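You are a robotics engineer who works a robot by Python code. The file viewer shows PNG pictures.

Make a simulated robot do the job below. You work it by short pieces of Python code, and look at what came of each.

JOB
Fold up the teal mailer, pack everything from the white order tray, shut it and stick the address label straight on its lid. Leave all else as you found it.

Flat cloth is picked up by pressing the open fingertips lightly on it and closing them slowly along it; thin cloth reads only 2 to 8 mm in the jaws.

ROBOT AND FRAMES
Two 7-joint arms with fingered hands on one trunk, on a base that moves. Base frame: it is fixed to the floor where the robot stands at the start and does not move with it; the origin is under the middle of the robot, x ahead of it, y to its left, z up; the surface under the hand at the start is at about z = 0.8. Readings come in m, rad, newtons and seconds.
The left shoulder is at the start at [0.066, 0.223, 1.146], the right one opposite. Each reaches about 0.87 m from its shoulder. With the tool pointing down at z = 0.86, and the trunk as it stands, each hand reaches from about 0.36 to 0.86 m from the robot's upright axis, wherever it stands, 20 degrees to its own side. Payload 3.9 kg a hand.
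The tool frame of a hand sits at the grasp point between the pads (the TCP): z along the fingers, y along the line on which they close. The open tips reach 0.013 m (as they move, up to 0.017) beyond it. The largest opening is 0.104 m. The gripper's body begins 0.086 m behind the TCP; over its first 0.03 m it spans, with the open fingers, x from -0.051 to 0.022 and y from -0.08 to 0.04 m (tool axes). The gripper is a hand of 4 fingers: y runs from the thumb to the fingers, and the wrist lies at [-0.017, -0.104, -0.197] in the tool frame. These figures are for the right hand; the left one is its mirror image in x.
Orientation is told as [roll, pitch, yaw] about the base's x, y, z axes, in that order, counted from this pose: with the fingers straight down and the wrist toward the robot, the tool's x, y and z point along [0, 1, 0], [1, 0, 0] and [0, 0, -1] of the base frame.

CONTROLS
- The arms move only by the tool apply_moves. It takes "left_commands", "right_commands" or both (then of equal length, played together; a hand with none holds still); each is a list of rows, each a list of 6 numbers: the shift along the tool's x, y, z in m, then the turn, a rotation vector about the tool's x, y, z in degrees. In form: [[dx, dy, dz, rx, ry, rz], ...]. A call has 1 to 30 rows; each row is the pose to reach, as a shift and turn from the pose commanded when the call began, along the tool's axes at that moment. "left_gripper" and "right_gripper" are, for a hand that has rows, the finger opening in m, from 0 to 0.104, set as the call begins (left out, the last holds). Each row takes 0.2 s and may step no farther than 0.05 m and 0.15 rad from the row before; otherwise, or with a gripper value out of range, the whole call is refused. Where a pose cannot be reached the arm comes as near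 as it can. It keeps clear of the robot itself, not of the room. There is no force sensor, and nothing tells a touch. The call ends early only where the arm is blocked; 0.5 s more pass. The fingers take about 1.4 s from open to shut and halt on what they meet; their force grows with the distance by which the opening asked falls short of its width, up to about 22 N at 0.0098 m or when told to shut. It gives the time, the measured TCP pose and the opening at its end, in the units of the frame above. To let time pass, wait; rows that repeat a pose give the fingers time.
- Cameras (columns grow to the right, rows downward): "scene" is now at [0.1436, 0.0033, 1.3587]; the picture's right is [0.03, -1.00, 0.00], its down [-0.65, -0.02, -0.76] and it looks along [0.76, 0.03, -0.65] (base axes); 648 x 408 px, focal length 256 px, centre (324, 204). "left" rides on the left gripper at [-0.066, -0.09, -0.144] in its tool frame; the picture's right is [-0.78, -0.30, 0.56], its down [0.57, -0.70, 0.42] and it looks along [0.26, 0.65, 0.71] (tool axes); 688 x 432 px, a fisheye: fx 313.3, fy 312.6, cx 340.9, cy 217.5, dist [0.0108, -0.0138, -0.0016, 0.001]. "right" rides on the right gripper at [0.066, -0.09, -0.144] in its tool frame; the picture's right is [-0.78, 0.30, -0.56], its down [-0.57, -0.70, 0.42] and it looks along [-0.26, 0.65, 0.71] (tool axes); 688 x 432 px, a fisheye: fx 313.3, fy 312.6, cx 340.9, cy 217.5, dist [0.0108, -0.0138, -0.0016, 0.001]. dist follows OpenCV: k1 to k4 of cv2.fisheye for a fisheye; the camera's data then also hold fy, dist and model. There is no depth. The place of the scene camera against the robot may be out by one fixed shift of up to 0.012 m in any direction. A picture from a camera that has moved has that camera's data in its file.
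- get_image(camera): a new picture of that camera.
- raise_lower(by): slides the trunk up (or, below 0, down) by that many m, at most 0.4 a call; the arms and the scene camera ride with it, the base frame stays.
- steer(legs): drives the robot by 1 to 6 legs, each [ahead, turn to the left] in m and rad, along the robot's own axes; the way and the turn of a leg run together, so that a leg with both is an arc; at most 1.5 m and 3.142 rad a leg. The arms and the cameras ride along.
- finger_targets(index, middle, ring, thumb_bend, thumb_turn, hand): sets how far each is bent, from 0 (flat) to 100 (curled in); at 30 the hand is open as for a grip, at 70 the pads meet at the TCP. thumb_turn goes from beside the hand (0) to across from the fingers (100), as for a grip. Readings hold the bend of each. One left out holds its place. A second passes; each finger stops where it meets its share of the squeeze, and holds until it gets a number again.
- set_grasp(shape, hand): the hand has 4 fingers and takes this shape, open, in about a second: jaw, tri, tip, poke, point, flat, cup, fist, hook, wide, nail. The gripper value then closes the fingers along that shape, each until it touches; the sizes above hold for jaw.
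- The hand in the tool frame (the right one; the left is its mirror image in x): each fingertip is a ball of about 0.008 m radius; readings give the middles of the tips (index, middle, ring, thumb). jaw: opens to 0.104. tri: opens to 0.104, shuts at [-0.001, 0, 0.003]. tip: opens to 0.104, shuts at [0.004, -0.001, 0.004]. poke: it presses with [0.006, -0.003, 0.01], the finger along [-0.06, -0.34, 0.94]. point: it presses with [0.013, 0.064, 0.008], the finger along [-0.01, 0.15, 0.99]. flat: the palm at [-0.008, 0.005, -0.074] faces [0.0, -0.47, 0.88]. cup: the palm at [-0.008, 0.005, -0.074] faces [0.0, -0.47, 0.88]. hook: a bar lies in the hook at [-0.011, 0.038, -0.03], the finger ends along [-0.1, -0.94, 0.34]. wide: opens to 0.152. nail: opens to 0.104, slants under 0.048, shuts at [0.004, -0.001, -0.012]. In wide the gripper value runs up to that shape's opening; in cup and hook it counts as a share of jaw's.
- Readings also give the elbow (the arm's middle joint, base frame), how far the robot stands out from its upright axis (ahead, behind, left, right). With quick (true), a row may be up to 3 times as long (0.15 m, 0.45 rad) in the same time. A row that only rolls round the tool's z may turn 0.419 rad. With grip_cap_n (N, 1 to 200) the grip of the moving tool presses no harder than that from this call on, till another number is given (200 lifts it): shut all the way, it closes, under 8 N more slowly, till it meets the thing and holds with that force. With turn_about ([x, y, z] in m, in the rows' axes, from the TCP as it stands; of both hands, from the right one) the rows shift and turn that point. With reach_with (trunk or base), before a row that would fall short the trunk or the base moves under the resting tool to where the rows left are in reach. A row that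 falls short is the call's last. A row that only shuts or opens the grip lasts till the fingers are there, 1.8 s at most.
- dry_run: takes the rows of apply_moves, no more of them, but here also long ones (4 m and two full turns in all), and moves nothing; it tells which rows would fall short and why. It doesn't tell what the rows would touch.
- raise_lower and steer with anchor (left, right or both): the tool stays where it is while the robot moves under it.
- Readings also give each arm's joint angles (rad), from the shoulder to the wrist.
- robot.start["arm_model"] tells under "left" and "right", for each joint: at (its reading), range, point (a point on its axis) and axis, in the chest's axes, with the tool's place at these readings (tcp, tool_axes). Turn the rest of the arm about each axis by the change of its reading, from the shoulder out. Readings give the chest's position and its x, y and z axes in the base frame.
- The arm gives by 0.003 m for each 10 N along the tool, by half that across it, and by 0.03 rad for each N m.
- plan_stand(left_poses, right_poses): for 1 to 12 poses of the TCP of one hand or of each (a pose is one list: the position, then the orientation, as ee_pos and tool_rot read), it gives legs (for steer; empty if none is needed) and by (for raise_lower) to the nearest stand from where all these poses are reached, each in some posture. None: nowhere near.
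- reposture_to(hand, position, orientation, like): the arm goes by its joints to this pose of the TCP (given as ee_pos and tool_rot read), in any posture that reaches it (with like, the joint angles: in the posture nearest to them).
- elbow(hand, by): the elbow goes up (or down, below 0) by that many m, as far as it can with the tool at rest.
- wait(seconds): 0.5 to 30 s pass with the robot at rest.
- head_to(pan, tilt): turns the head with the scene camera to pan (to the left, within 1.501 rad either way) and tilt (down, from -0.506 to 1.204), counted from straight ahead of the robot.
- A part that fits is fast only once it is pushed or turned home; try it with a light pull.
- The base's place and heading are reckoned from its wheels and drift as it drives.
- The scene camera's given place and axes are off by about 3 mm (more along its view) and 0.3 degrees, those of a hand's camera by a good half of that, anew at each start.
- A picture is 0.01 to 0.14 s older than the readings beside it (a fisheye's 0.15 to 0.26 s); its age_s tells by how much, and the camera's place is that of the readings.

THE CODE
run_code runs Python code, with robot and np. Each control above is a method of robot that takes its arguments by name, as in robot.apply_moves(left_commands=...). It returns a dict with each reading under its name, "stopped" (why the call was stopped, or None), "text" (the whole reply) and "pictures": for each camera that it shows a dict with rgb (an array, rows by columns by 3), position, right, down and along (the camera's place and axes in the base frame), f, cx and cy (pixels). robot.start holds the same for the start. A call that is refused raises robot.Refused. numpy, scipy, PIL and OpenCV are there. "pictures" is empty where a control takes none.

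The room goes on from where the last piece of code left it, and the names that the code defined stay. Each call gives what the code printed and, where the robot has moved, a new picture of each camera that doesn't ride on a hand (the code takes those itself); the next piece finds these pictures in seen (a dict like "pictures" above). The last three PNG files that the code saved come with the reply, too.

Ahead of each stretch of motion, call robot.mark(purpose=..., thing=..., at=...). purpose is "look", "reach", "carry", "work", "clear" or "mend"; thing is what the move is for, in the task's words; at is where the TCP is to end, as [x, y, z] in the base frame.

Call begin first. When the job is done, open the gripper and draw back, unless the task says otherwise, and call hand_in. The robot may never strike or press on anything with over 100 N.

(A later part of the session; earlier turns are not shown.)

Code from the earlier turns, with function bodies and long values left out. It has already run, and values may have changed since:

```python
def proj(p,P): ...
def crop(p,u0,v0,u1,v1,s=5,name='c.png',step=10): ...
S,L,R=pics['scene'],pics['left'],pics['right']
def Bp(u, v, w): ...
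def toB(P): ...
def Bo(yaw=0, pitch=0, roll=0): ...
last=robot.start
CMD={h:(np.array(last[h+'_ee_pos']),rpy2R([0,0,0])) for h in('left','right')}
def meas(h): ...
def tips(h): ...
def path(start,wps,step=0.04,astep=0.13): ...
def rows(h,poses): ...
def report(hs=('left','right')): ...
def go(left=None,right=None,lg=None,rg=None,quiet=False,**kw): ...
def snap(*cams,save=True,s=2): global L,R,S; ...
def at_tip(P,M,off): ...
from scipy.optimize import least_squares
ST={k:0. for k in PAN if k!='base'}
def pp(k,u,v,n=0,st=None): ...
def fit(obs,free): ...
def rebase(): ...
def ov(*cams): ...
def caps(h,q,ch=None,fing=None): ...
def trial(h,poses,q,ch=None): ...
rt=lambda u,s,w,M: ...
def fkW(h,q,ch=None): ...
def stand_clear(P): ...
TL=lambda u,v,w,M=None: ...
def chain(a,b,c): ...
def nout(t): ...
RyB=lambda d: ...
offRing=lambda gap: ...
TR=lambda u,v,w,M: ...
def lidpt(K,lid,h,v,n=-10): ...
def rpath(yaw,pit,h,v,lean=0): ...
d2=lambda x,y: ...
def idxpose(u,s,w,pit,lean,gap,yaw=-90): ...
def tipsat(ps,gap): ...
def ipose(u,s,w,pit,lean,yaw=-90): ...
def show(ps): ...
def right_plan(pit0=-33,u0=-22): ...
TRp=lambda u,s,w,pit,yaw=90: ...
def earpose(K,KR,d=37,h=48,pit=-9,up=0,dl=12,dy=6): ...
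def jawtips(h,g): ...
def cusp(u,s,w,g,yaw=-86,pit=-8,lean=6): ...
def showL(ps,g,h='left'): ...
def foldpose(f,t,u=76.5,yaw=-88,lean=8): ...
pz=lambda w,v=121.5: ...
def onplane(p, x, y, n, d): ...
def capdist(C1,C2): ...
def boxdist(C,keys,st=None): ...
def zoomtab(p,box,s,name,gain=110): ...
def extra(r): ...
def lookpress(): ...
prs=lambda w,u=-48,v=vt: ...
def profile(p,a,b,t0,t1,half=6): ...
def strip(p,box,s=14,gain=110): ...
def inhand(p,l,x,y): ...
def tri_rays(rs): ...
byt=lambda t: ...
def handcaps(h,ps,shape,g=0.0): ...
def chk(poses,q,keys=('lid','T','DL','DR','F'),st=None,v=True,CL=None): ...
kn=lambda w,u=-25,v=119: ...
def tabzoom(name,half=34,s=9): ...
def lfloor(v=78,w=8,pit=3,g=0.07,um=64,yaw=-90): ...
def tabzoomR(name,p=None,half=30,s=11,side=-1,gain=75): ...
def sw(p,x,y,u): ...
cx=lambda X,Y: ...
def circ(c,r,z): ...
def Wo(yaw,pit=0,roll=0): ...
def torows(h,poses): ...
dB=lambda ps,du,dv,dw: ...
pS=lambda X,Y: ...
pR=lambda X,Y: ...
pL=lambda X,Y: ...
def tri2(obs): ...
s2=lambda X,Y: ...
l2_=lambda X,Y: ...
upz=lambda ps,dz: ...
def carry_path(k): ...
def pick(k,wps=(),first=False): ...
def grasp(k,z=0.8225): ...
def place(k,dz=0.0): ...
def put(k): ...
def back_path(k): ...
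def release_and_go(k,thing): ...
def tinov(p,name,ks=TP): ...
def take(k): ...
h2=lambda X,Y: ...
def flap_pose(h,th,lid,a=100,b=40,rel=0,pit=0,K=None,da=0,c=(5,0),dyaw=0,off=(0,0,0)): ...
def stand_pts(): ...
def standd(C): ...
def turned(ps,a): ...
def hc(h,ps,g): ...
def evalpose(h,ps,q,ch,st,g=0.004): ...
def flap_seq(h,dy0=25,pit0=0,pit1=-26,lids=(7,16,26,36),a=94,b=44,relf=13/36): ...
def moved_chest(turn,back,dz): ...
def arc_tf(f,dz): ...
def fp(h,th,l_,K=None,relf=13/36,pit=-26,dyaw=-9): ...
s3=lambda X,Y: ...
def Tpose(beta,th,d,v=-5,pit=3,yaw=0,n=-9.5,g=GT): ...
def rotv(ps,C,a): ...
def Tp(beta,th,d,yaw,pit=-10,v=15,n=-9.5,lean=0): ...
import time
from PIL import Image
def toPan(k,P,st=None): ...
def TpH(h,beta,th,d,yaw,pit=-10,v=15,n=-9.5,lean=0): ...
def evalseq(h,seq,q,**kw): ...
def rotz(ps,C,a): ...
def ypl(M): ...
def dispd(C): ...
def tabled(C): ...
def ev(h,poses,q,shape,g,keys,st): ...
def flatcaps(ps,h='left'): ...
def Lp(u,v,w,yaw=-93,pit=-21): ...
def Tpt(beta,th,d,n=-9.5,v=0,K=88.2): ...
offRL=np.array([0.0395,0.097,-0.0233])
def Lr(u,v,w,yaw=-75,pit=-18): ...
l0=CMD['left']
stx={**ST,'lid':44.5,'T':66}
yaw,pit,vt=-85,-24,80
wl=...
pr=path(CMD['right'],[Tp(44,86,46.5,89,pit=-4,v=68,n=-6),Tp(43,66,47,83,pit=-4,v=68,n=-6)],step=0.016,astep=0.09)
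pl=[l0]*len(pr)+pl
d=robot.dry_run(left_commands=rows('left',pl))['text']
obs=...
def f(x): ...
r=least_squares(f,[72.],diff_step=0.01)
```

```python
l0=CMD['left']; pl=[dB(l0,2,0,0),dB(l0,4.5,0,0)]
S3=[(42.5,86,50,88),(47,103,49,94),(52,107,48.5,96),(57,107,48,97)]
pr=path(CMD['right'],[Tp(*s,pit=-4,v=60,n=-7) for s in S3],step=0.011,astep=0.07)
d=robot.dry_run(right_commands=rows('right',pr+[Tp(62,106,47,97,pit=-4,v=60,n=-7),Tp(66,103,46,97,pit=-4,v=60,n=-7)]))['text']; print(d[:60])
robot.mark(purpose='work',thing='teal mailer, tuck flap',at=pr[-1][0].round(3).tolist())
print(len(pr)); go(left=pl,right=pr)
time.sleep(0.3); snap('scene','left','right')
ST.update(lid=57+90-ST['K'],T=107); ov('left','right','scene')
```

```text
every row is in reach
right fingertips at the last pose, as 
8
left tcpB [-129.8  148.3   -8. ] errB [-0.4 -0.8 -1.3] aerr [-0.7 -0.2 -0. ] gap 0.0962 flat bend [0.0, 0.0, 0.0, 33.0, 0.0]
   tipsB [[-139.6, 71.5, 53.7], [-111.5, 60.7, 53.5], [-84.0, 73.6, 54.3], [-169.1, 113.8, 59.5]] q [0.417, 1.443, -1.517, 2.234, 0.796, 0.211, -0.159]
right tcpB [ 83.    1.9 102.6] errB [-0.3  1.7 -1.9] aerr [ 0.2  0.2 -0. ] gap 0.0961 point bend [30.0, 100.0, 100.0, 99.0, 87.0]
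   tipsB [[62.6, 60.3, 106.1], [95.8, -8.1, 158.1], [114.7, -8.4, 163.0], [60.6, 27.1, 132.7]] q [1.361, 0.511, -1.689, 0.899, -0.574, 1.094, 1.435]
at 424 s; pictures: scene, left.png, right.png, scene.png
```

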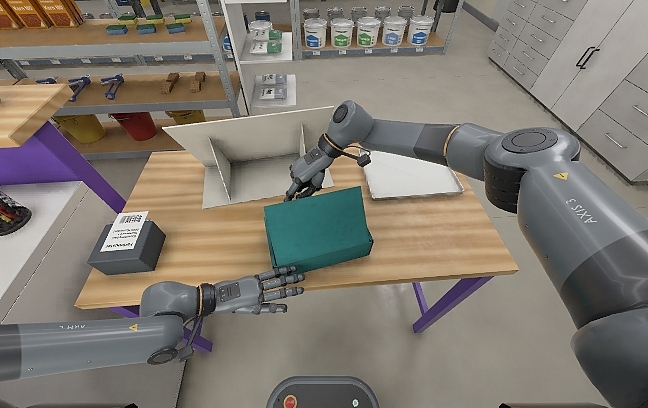

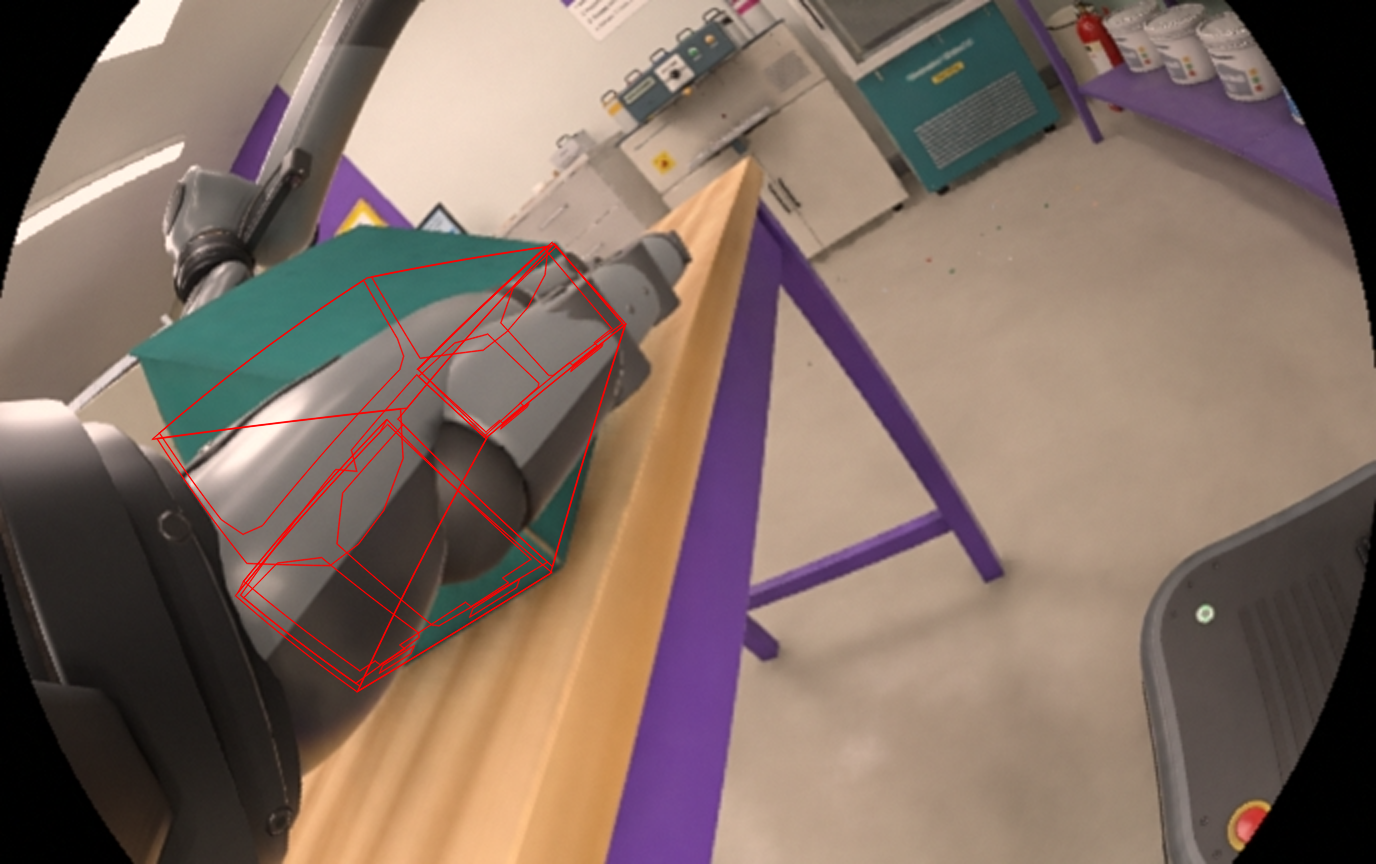

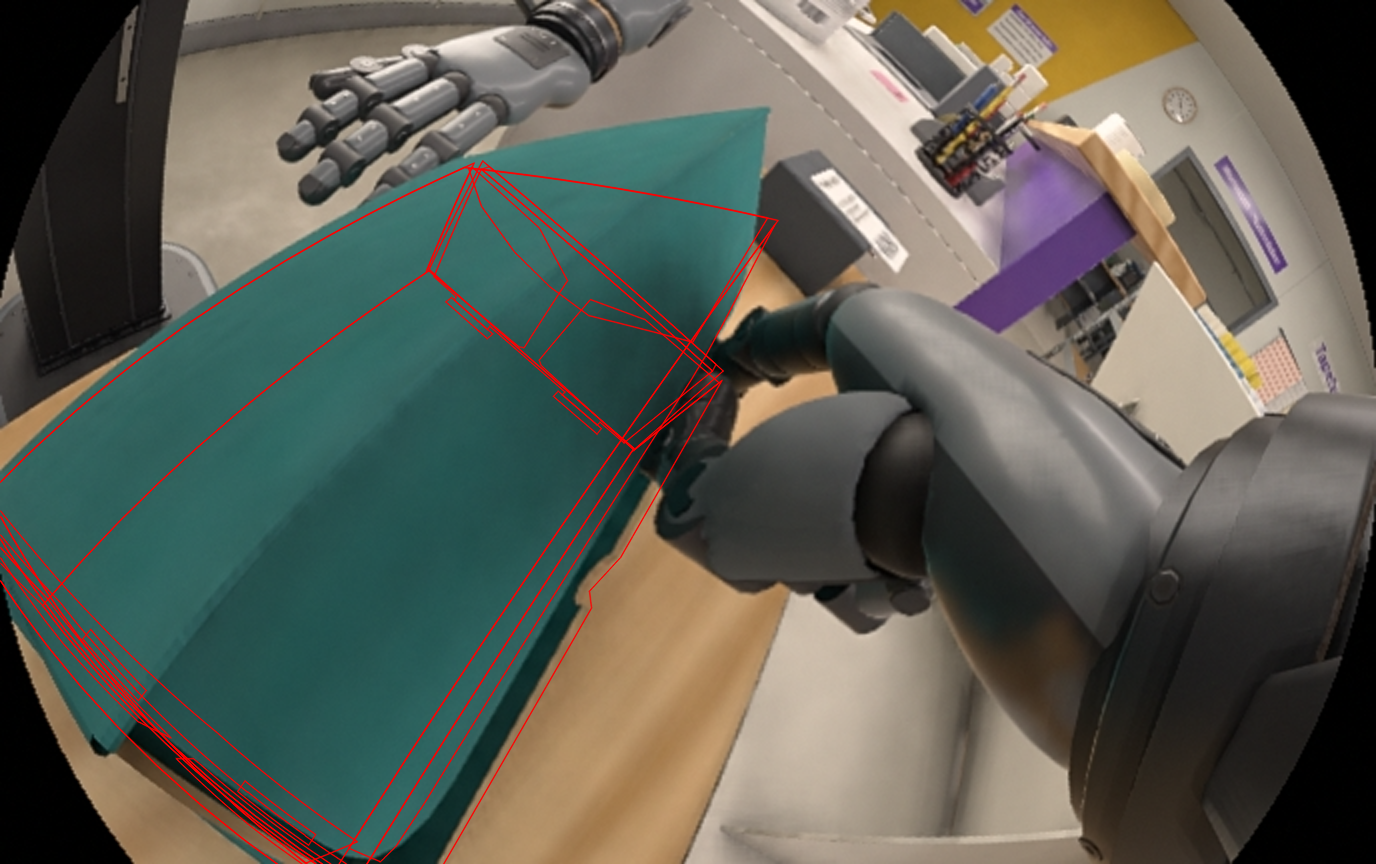

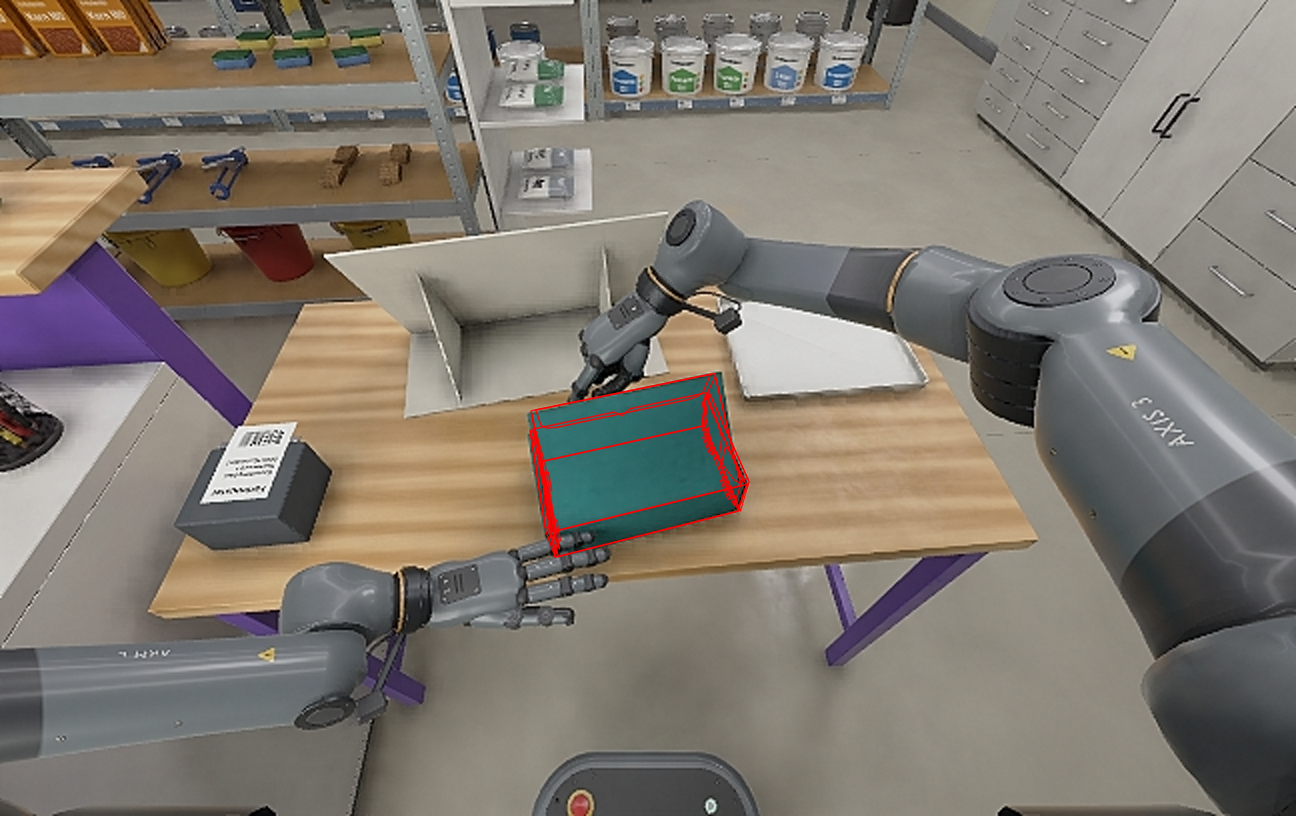

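```python
obs=[(L,(558,572),'base',(-73.4,124.5)),(L,(131,353),'lid',(-290,113.5)),(L,(357,225),'lid',(-290,-113.5)),
(R,(769,108),'lid',(-290,113.5)),(R,(108,752),'lid',(-290,-113.5)),(R,(395,858),'T',(-358,-90)),
(S,(722,374),'lid',(-290,-113.5)),(S,(527,415),'lid',(-290,113.5)),(S,(739,509),'base',(-73.4,-124.5)),(S,(746,483),'K',(-148.5,-121))]
ST['lid']=42
fit(obs,['du','dv','da','lid','T']); rebase()
print('beta',ST['K']-90+ST['lid'],'tips in T',toPan('T',toB(tips('right'))).round(1)); report()
ov('right'); 
im=crop(R,290,130,420,300,7,'c.png'); Image.fromarray(np.clip(im*1.8,0,255).astype(np.uint8)).save('c.png')
im=crop(R,0,280,230,432,6,'c2.png'); Image.fromarray(np.clip(im*1.6,0,255).astype(np.uint8)).save('c2.png')
```

```text
{'du': -1.3, 'dv': -1.7, 'da': 0.8, 'lid': 43.0, 'T': 112.6} res [ 4.1  1.   1.8  2.   0.5 44.   1.5  1.6  1.2  1.1]
{'c': array([ 0.61111766, -0.18609248]), 'a': 22.226028185022603, 'z': 0.8035}
beta 41.163046313147284 tips in T [[-378.7   61.    -9.1]
 [-346.3   -7.8  -60.9]
 [-350.3   -8.4  -80. ]
 [-353.7   27.9  -18.6]]
left tcpB [-126.4  151.8   -8. ] errB [-0.4 -0.7 -1.3] aerr [-0.7 -0.2 -0. ] gap 0.0962 flat bend [0.0, 0.0, 0.0, 33.0, 0.0]
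   tipsB [[-137.3, 75.1, 53.7], [-109.4, 64.0, 53.5], [-81.6, 76.5, 54.3], [-166.1, 117.9, 59.5]] q [0.417, 1.443, -1.517, 2.234, 0.796, 0.211, -0.159]
right tcpB [ 84.3   2.4 102.6] errB [-0.2  1.7 -1.9] aerr [ 0.2  0.2 -0. ] gap 0.0961 point bend [30.0, 100.0, 100.0, 99.0, 87.0]
   tipsB [[64.7, 61.0, 106.1], [96.9, -7.8, 158.1], [115.8, -8.4, 163.0], [62.2, 27.9, 132.7]] q [1.361, 0.511, -1.689, 0.899, -0.574, 1.094, 1.435]
at 424 s; pictures: right.png, c.png, c2.png
```

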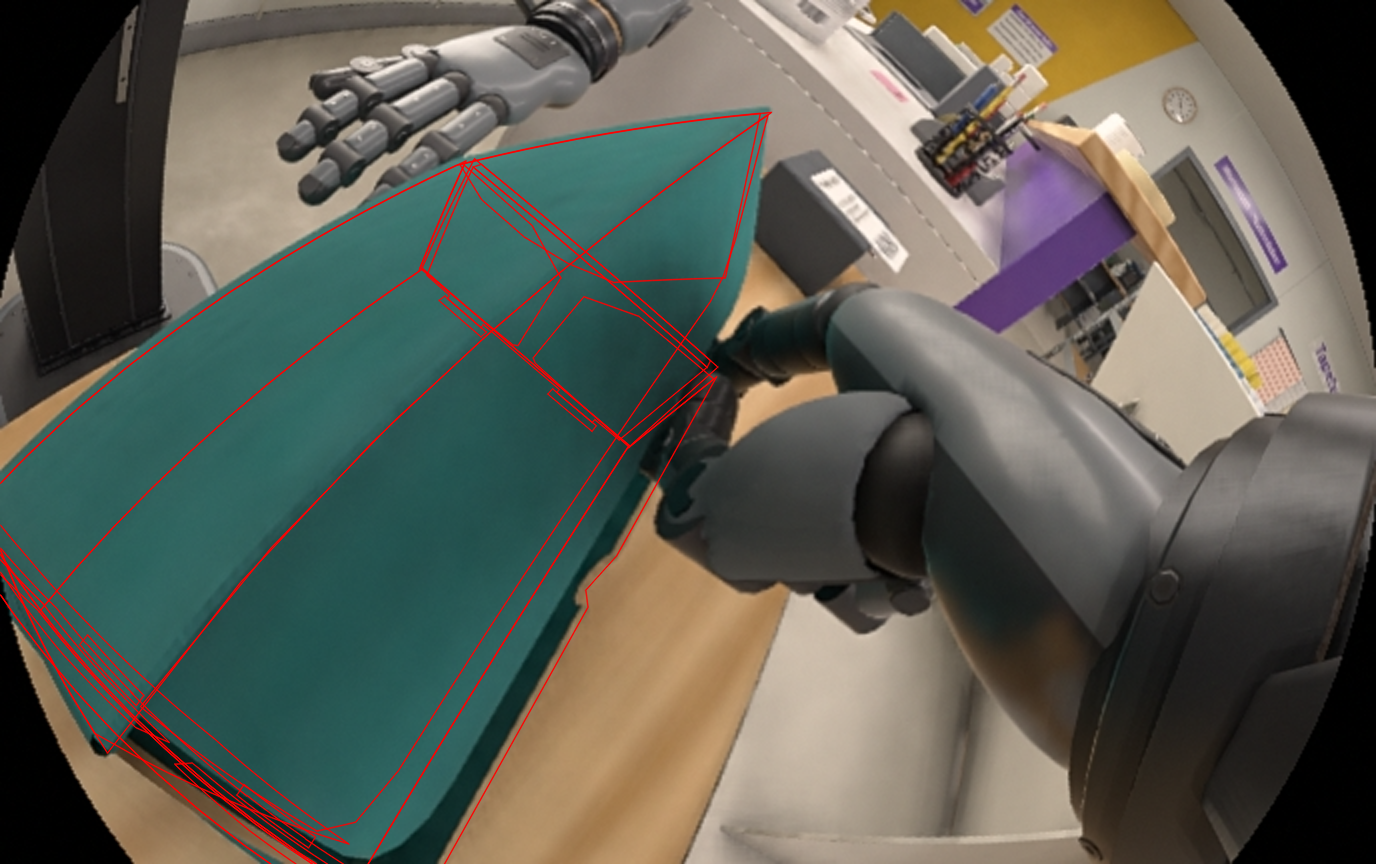

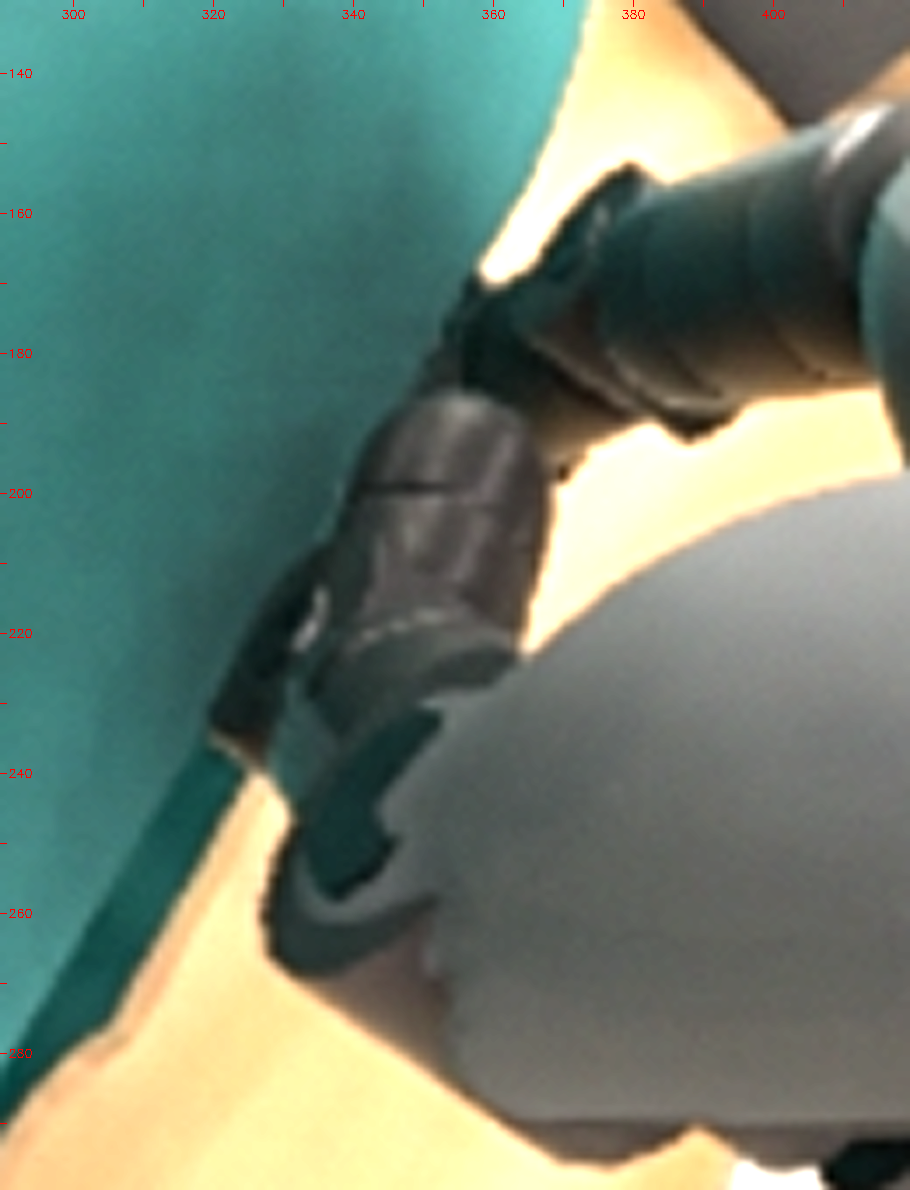

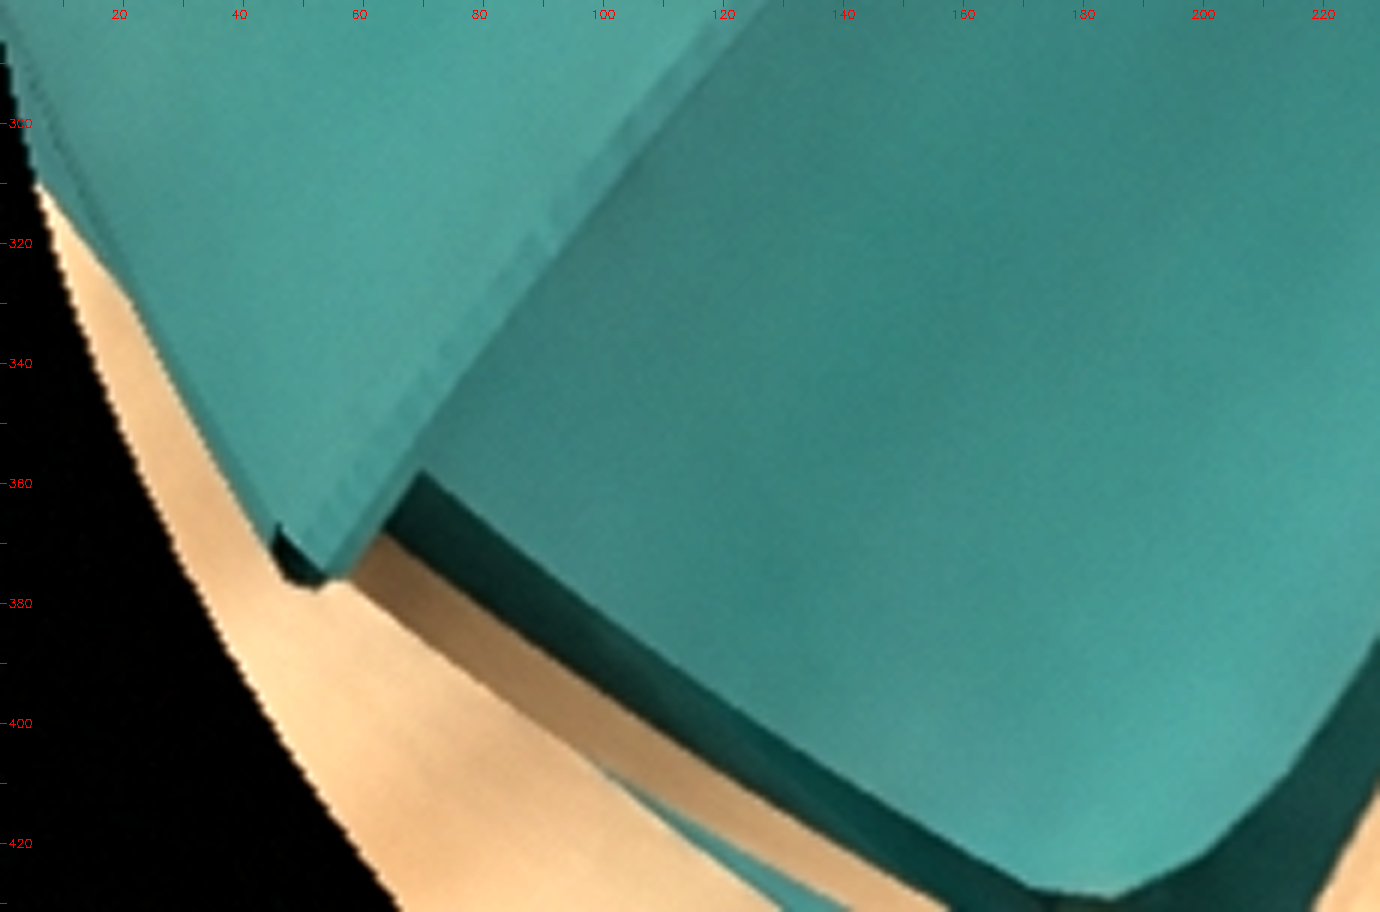

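```python
ST['T']=102
def Lid(beta,a,v=74,n=-9.5,yaw=-88,pit=-24):
    P=pp('lid',-148.5-a,v,n,{**ST,'K':88.2,'lid':beta+1.8}); return at_tip(Bp(*(P+[1,0,1])),Bo(yaw,pit),offRL)
l0=CMD['left']
wl=[Lr(-88,76,66,-85,-24),Lr(-84,76,98,-86,-24),Lid(41,60,n=-18),Lid(41,85,n=-11)]
pl_a=path(l0,wl,step=0.04); pl_b=[Lid(b,85) for b in(44,47.5,51,54,57)]
q=np.array(last['left_joint angles']); CR={**handcaps('right',meas('right'),'point'),**caps('right',np.array(last['right_joint angles']))}
for ps,b in zip(pl_a+pl_b,[41]*len(pl_a)+[44,47.5,51,54,57]):
    o,q=trial('left',[ps],q); C=flatcaps(ps); C2=caps('left',q); A={**C,**C2}; st={**ST,'lid':b+1.8}
    print(toB(ps[0]).round(),boxdist({'dR':A['dR']},['K','lid'],st),boxdist({k:v for k,v in A.items() if k!='dR'},['K','lid','AL'],st),capdist(A,CR),dispd(A),o.round(2)[0][[0,2]],q.round(2))
print(robot.dry_run(left_commands=rows('left',pl_a+pl_b))['text'][:60])
for b in (41,46,51,57,62,66): print(b,[pp('T',-358,0,-1.3,{**ST,'lid':b+1.8,'T':t})[[0,2]].round().tolist() for t in (100,106)])
```

```text
[-134.  151.    5.] (4, 'dR', 'K') (11, 'pR', 'K') (142, 'dR', 'dI') (108, 'wrist') [12.1   0.19] [ 0.29  1.48 -1.37  2.32  0.87  0.14 -0.24]
[-129.  152.   37.] (13, 'dR', 'lid') (26, 'pR', 'lid') (133, 'dR', 'dI') (121, 'wrist') [8.51 0.12] [ 0.42  1.57 -1.45  2.39  0.84  0.15 -0.15]
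[-110.  152.   55.] (12, 'dR', 'lid') (24, 'pR', 'lid') (116, 'dR', 'dI') (123, 'wrist') [3.05 0.14] [ 0.65  1.61 -1.65  2.37  0.72  0.21  0.03]
[-91. 152.  72.] (10, 'dR', 'lid') (22, 'pR', 'lid') (100, 'dR', 'dI') (130, 'wrist') [0.59 0.17] [ 0.85  1.63 -1.8   2.34  0.57  0.26  0.23]
[-70. 152.  87.] (4, 'dR', 'lid') (15, 'pR', 'lid') (79, 'dR', 'pI') (138, 'wrist') [1.58 0.22] [ 0.98  1.63 -1.87  2.3   0.48  0.3   0.38]
[-65. 152.  83.] (2, 'dR', 'lid') (14, 'pR', 'lid') (75, 'dR', 'dI') (135, 'wrist') [1.65 0.24] [ 0.98  1.62 -1.88  2.27  0.48  0.31  0.38]
[-61. 152.  80.] (2, 'dR', 'lid') (14, 'pR', 'lid') (70, 'dR', 'dI') (132, 'wrist') [1.7  0.26] [ 0.98  1.6  -1.88  2.25  0.49  0.32  0.38]
[-57. 152.  76.] (3, 'dR', 'lid') (15, 'pR', 'lid') (66, 'dR', 'dI') (129, 'hub') [1.72 0.28] [ 0.98  1.59 -1.88  2.23  0.49  0.33  0.38]
[-54. 152.  73.] (3, 'dR', 'lid') (15, 'pR', 'lid') (63, 'dR', 'dI') (126, 'hub') [1.73 0.3 ] [ 0.98  1.58 -1.88  2.22  0.49  0.33  0.38]
[-51. 152.  70.] (3, 'dR', 'lid') (15, 'pR', 'lid') (60, 'dR', 'dI') (122, 'hub') [1.71 0.31] [ 0.98  1.56 -1.88  2.2   0.49  0.34  0.38]
every row is in reach
left fingertips at the last pose, as n
41 [[61.0, 130.0], [55.0, 126.0]]
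46 [[65.0, 118.0], [59.0, 114.0]]
51 [[68.0, 105.0], [62.0, 102.0]]
57 [[71.0, 90.0], [64.0, 88.0]]
62 [[71.0, 77.0], [65.0, 75.0]]
66 [[71.0, 67.0], [64.0, 66.0]]
at 424 s; pictures: scene
```

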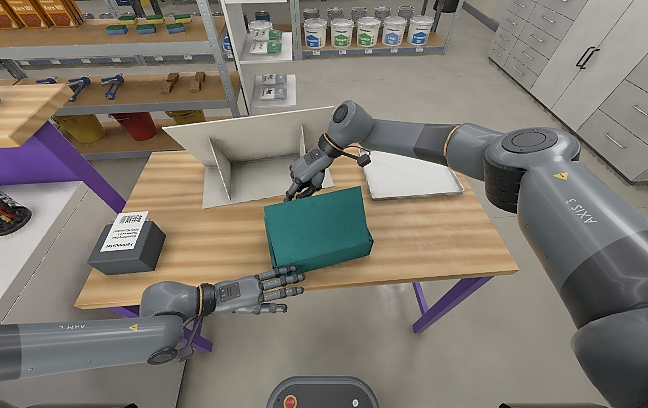

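```python
pl_b=[Lid(b,85,n=-7) for b in(43.5,46,48.5,51,54,57)]
r0=CMD['right']; pl=pl_a+pl_b
pr=[r0]*len(pl_a)+[dB(r0,1.5,0,0),dB(r0,3,0,0)]
robot.mark(purpose='work',thing='teal mailer, lid',at=pl[-1][0].round(3).tolist())
go(left=pl,right=pr)
time.sleep(0.3); snap('scene','left','right')
ST.update(lid=57+90-ST['K'],T=104); ov('left','right','scene')
```

```text
left tcpB [-51.9 150.1  73.3] errB [-2.4 -1.6  5.8] aerr [-1.8 -2.9 -1.6] gap 0.0962 flat bend [0.0, 0.0, 0.0, 33.0, 0.0]
   tipsB [[-69.5, 76.5, 137.2], [-42.3, 63.8, 138.4], [-14.4, 72.7, 149.9], [-95.9, 121.1, 140.4]] q [0.897, 1.55, -1.812, 2.173, 0.489, 0.389, 0.326]
right tcpB [ 86.4  -0.8 102.1] errB [-1.2 -1.4 -2.4] aerr [-0.2  0.3 -0.3] gap 0.0 point bend [29.0, 100.0, 100.0, 99.0, 87.0]
   tipsB [[66.7, 60.4, 106.0], [99.1, -10.7, 157.6], [118.0, -11.3, 162.4], [66.4, 25.5, 130.0]] q [1.354, 0.489, -1.695, 0.855, -0.569, 1.105, 1.426]
at 427 s; pictures: scene, left.png, right.png, scene.png
```

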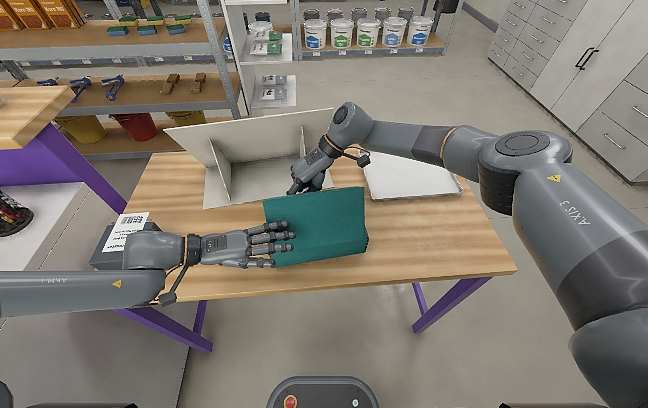

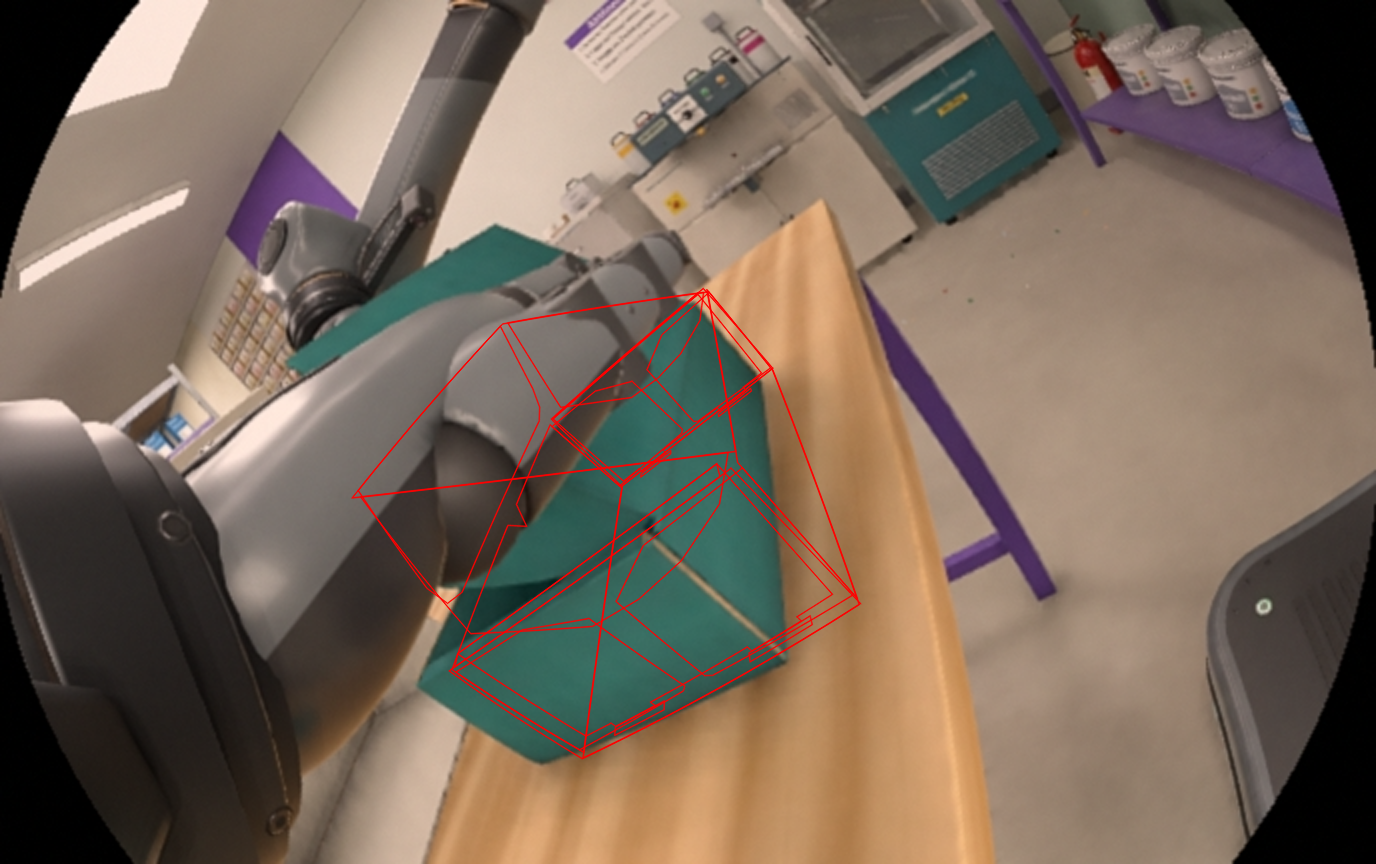

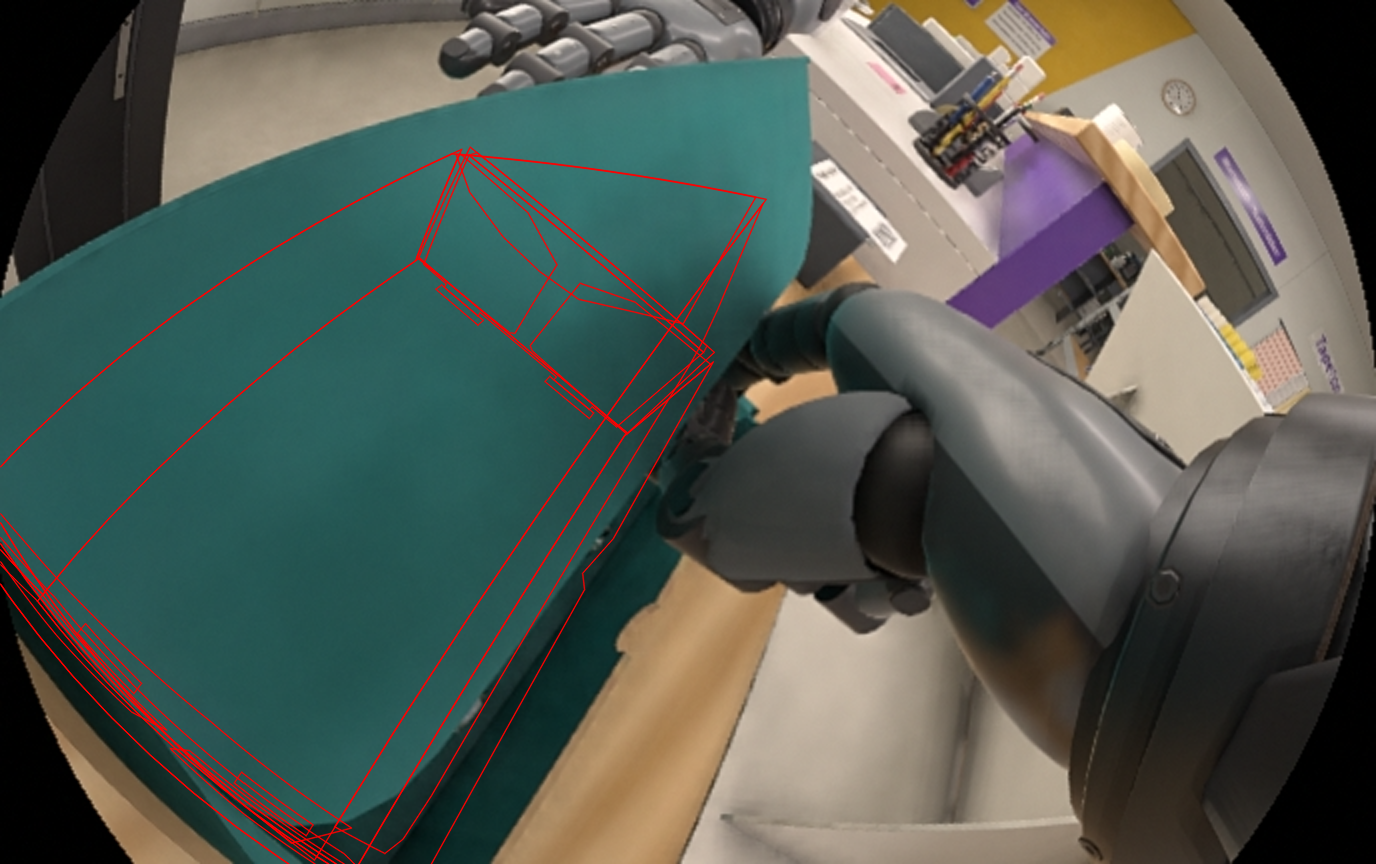

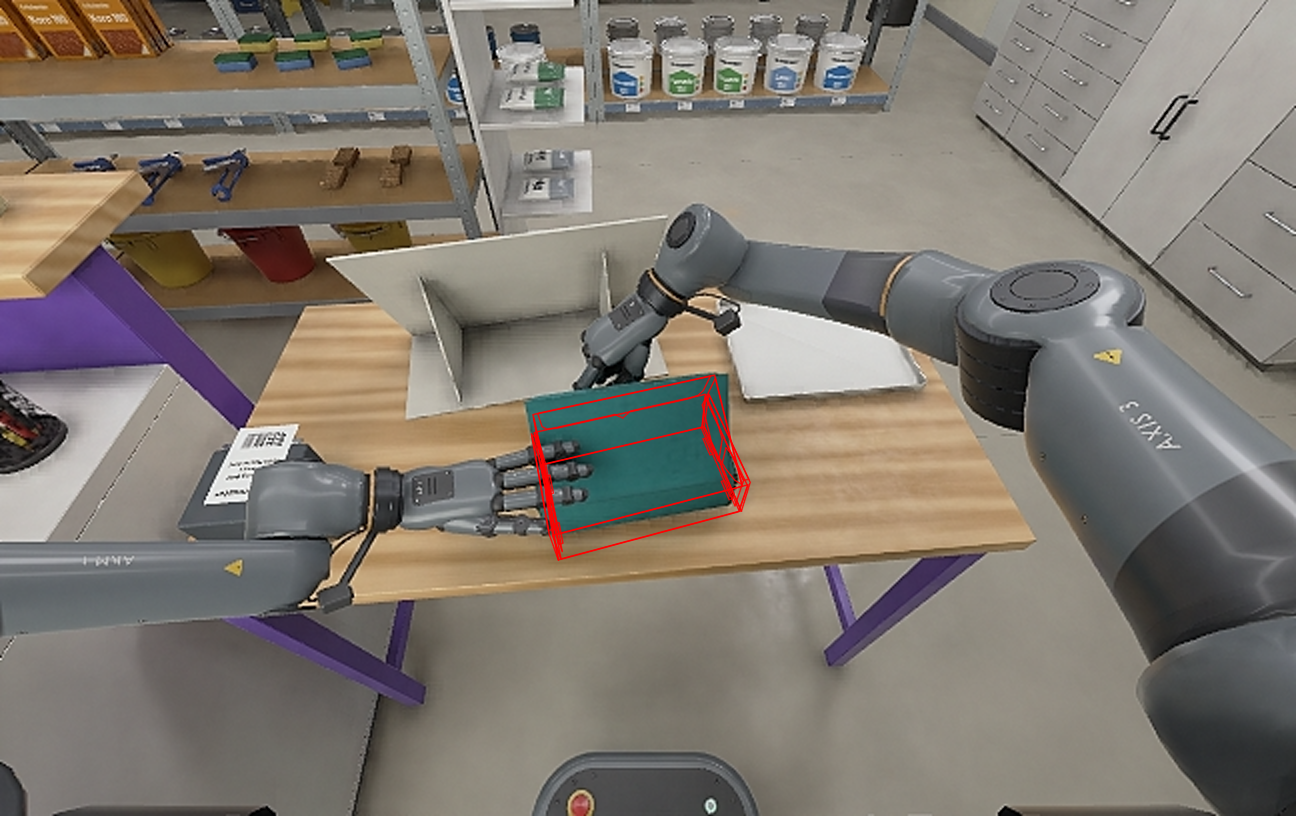

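```python
obs=[(L,(786,661),'base',(-73.4,124.5)),(L,(541,764),'base',(73.4,124.5)),(L,(643,533),'K',(-148.5,121)),(L,(762,378),'base',(-73.4,-124.5)),(L,(495,225),'lid',(-290,-113.5)),(L,(287,363),'lid',(-290,113.5)),
(R,(808,58),'lid',(-290,113.5)),
(S,(727,374),'lid',(-290,-113.5)),(S,(526,401),'lid',(-290,113.5)),(S,(731,503),'base',(-73.4,-124.5))]
ST['lid']=38
fit(obs,['du','dv','da','lid','dw','pit','rol'])
def fitT(p,pxs,x0=110):
    def f(x):
        st={**ST,'T':x[0]}; uv=proj(p,np.array([Bp(*pp('T',-358,v,st=st)) for v in np.linspace(-92,92,400)]))
        return [np.linalg.norm(uv-np.array(px)/2,axis=1).min() for px in pxs]
    r=least_squares(f,[x0],diff_step=0.01); ST['T']=float(r.x[0]); print('T',r.x.round(1),r.fun.round(1))
fitT(R,[(620,515),(540,620),(440,750)])
print('beta',ST['K']-90+ST['lid'],'tips in T',toPan('T',toB(tips('right'))).round(1),'in box',toPan('base',toB(tips('right'))).round(1))
print('left tips in lid',toPan('lid',toB(tips('left'))).round(1), last['left_fingertips'])
ov('right','left'); 
im=crop(R,290,130,420,300,7,'c.png'); Image.fromarray(np.clip(im*2.0,0,255).astype(np.uint8)).save('c.png')
```

```text
{'du': 22.2, 'dv': -1.9, 'da': -5.8, 'lid': 26.5, 'dw': -0.8, 'pit': 0.7, 'rol': -0.1} res [1.2 0.6 4.5 0.8 0.3 1.5 0.8 2.9 0.9 1.4]
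T [107.6] [0.5 0.3 0.7]
beta 24.649507575636633 tips in T [[-3.942e+02  6.640e+01  3.540e+01]
 [-3.879e+02 -1.200e+00 -2.920e+01]
 [-3.984e+02  1.000e-01 -4.560e+01]
 [-3.802e+02  3.160e+01  1.560e+01]] in box [[ 3.650e+01  6.640e+01  1.074e+02]
 [ 7.530e+01 -1.200e+00  1.594e+02]
 [ 9.410e+01  1.000e-01  1.645e+02]
 [ 3.950e+01  3.160e+01  1.314e+02]]
left tips in lid [[-194.1   68.5  -48.7]
 [-207.3   58.6  -23.6]
 [-229.2   70.3   -4.3]
 [-183.8  110.1  -77.9]] [[-0.016, 0.0946, -0.0244], [0.0111, 0.1063, -0.0188], [0.0394, 0.1033, -0.0322], [-0.042, 0.0565, -0.0482]]
at 427 s; pictures: right.png, left.png, c.png
```

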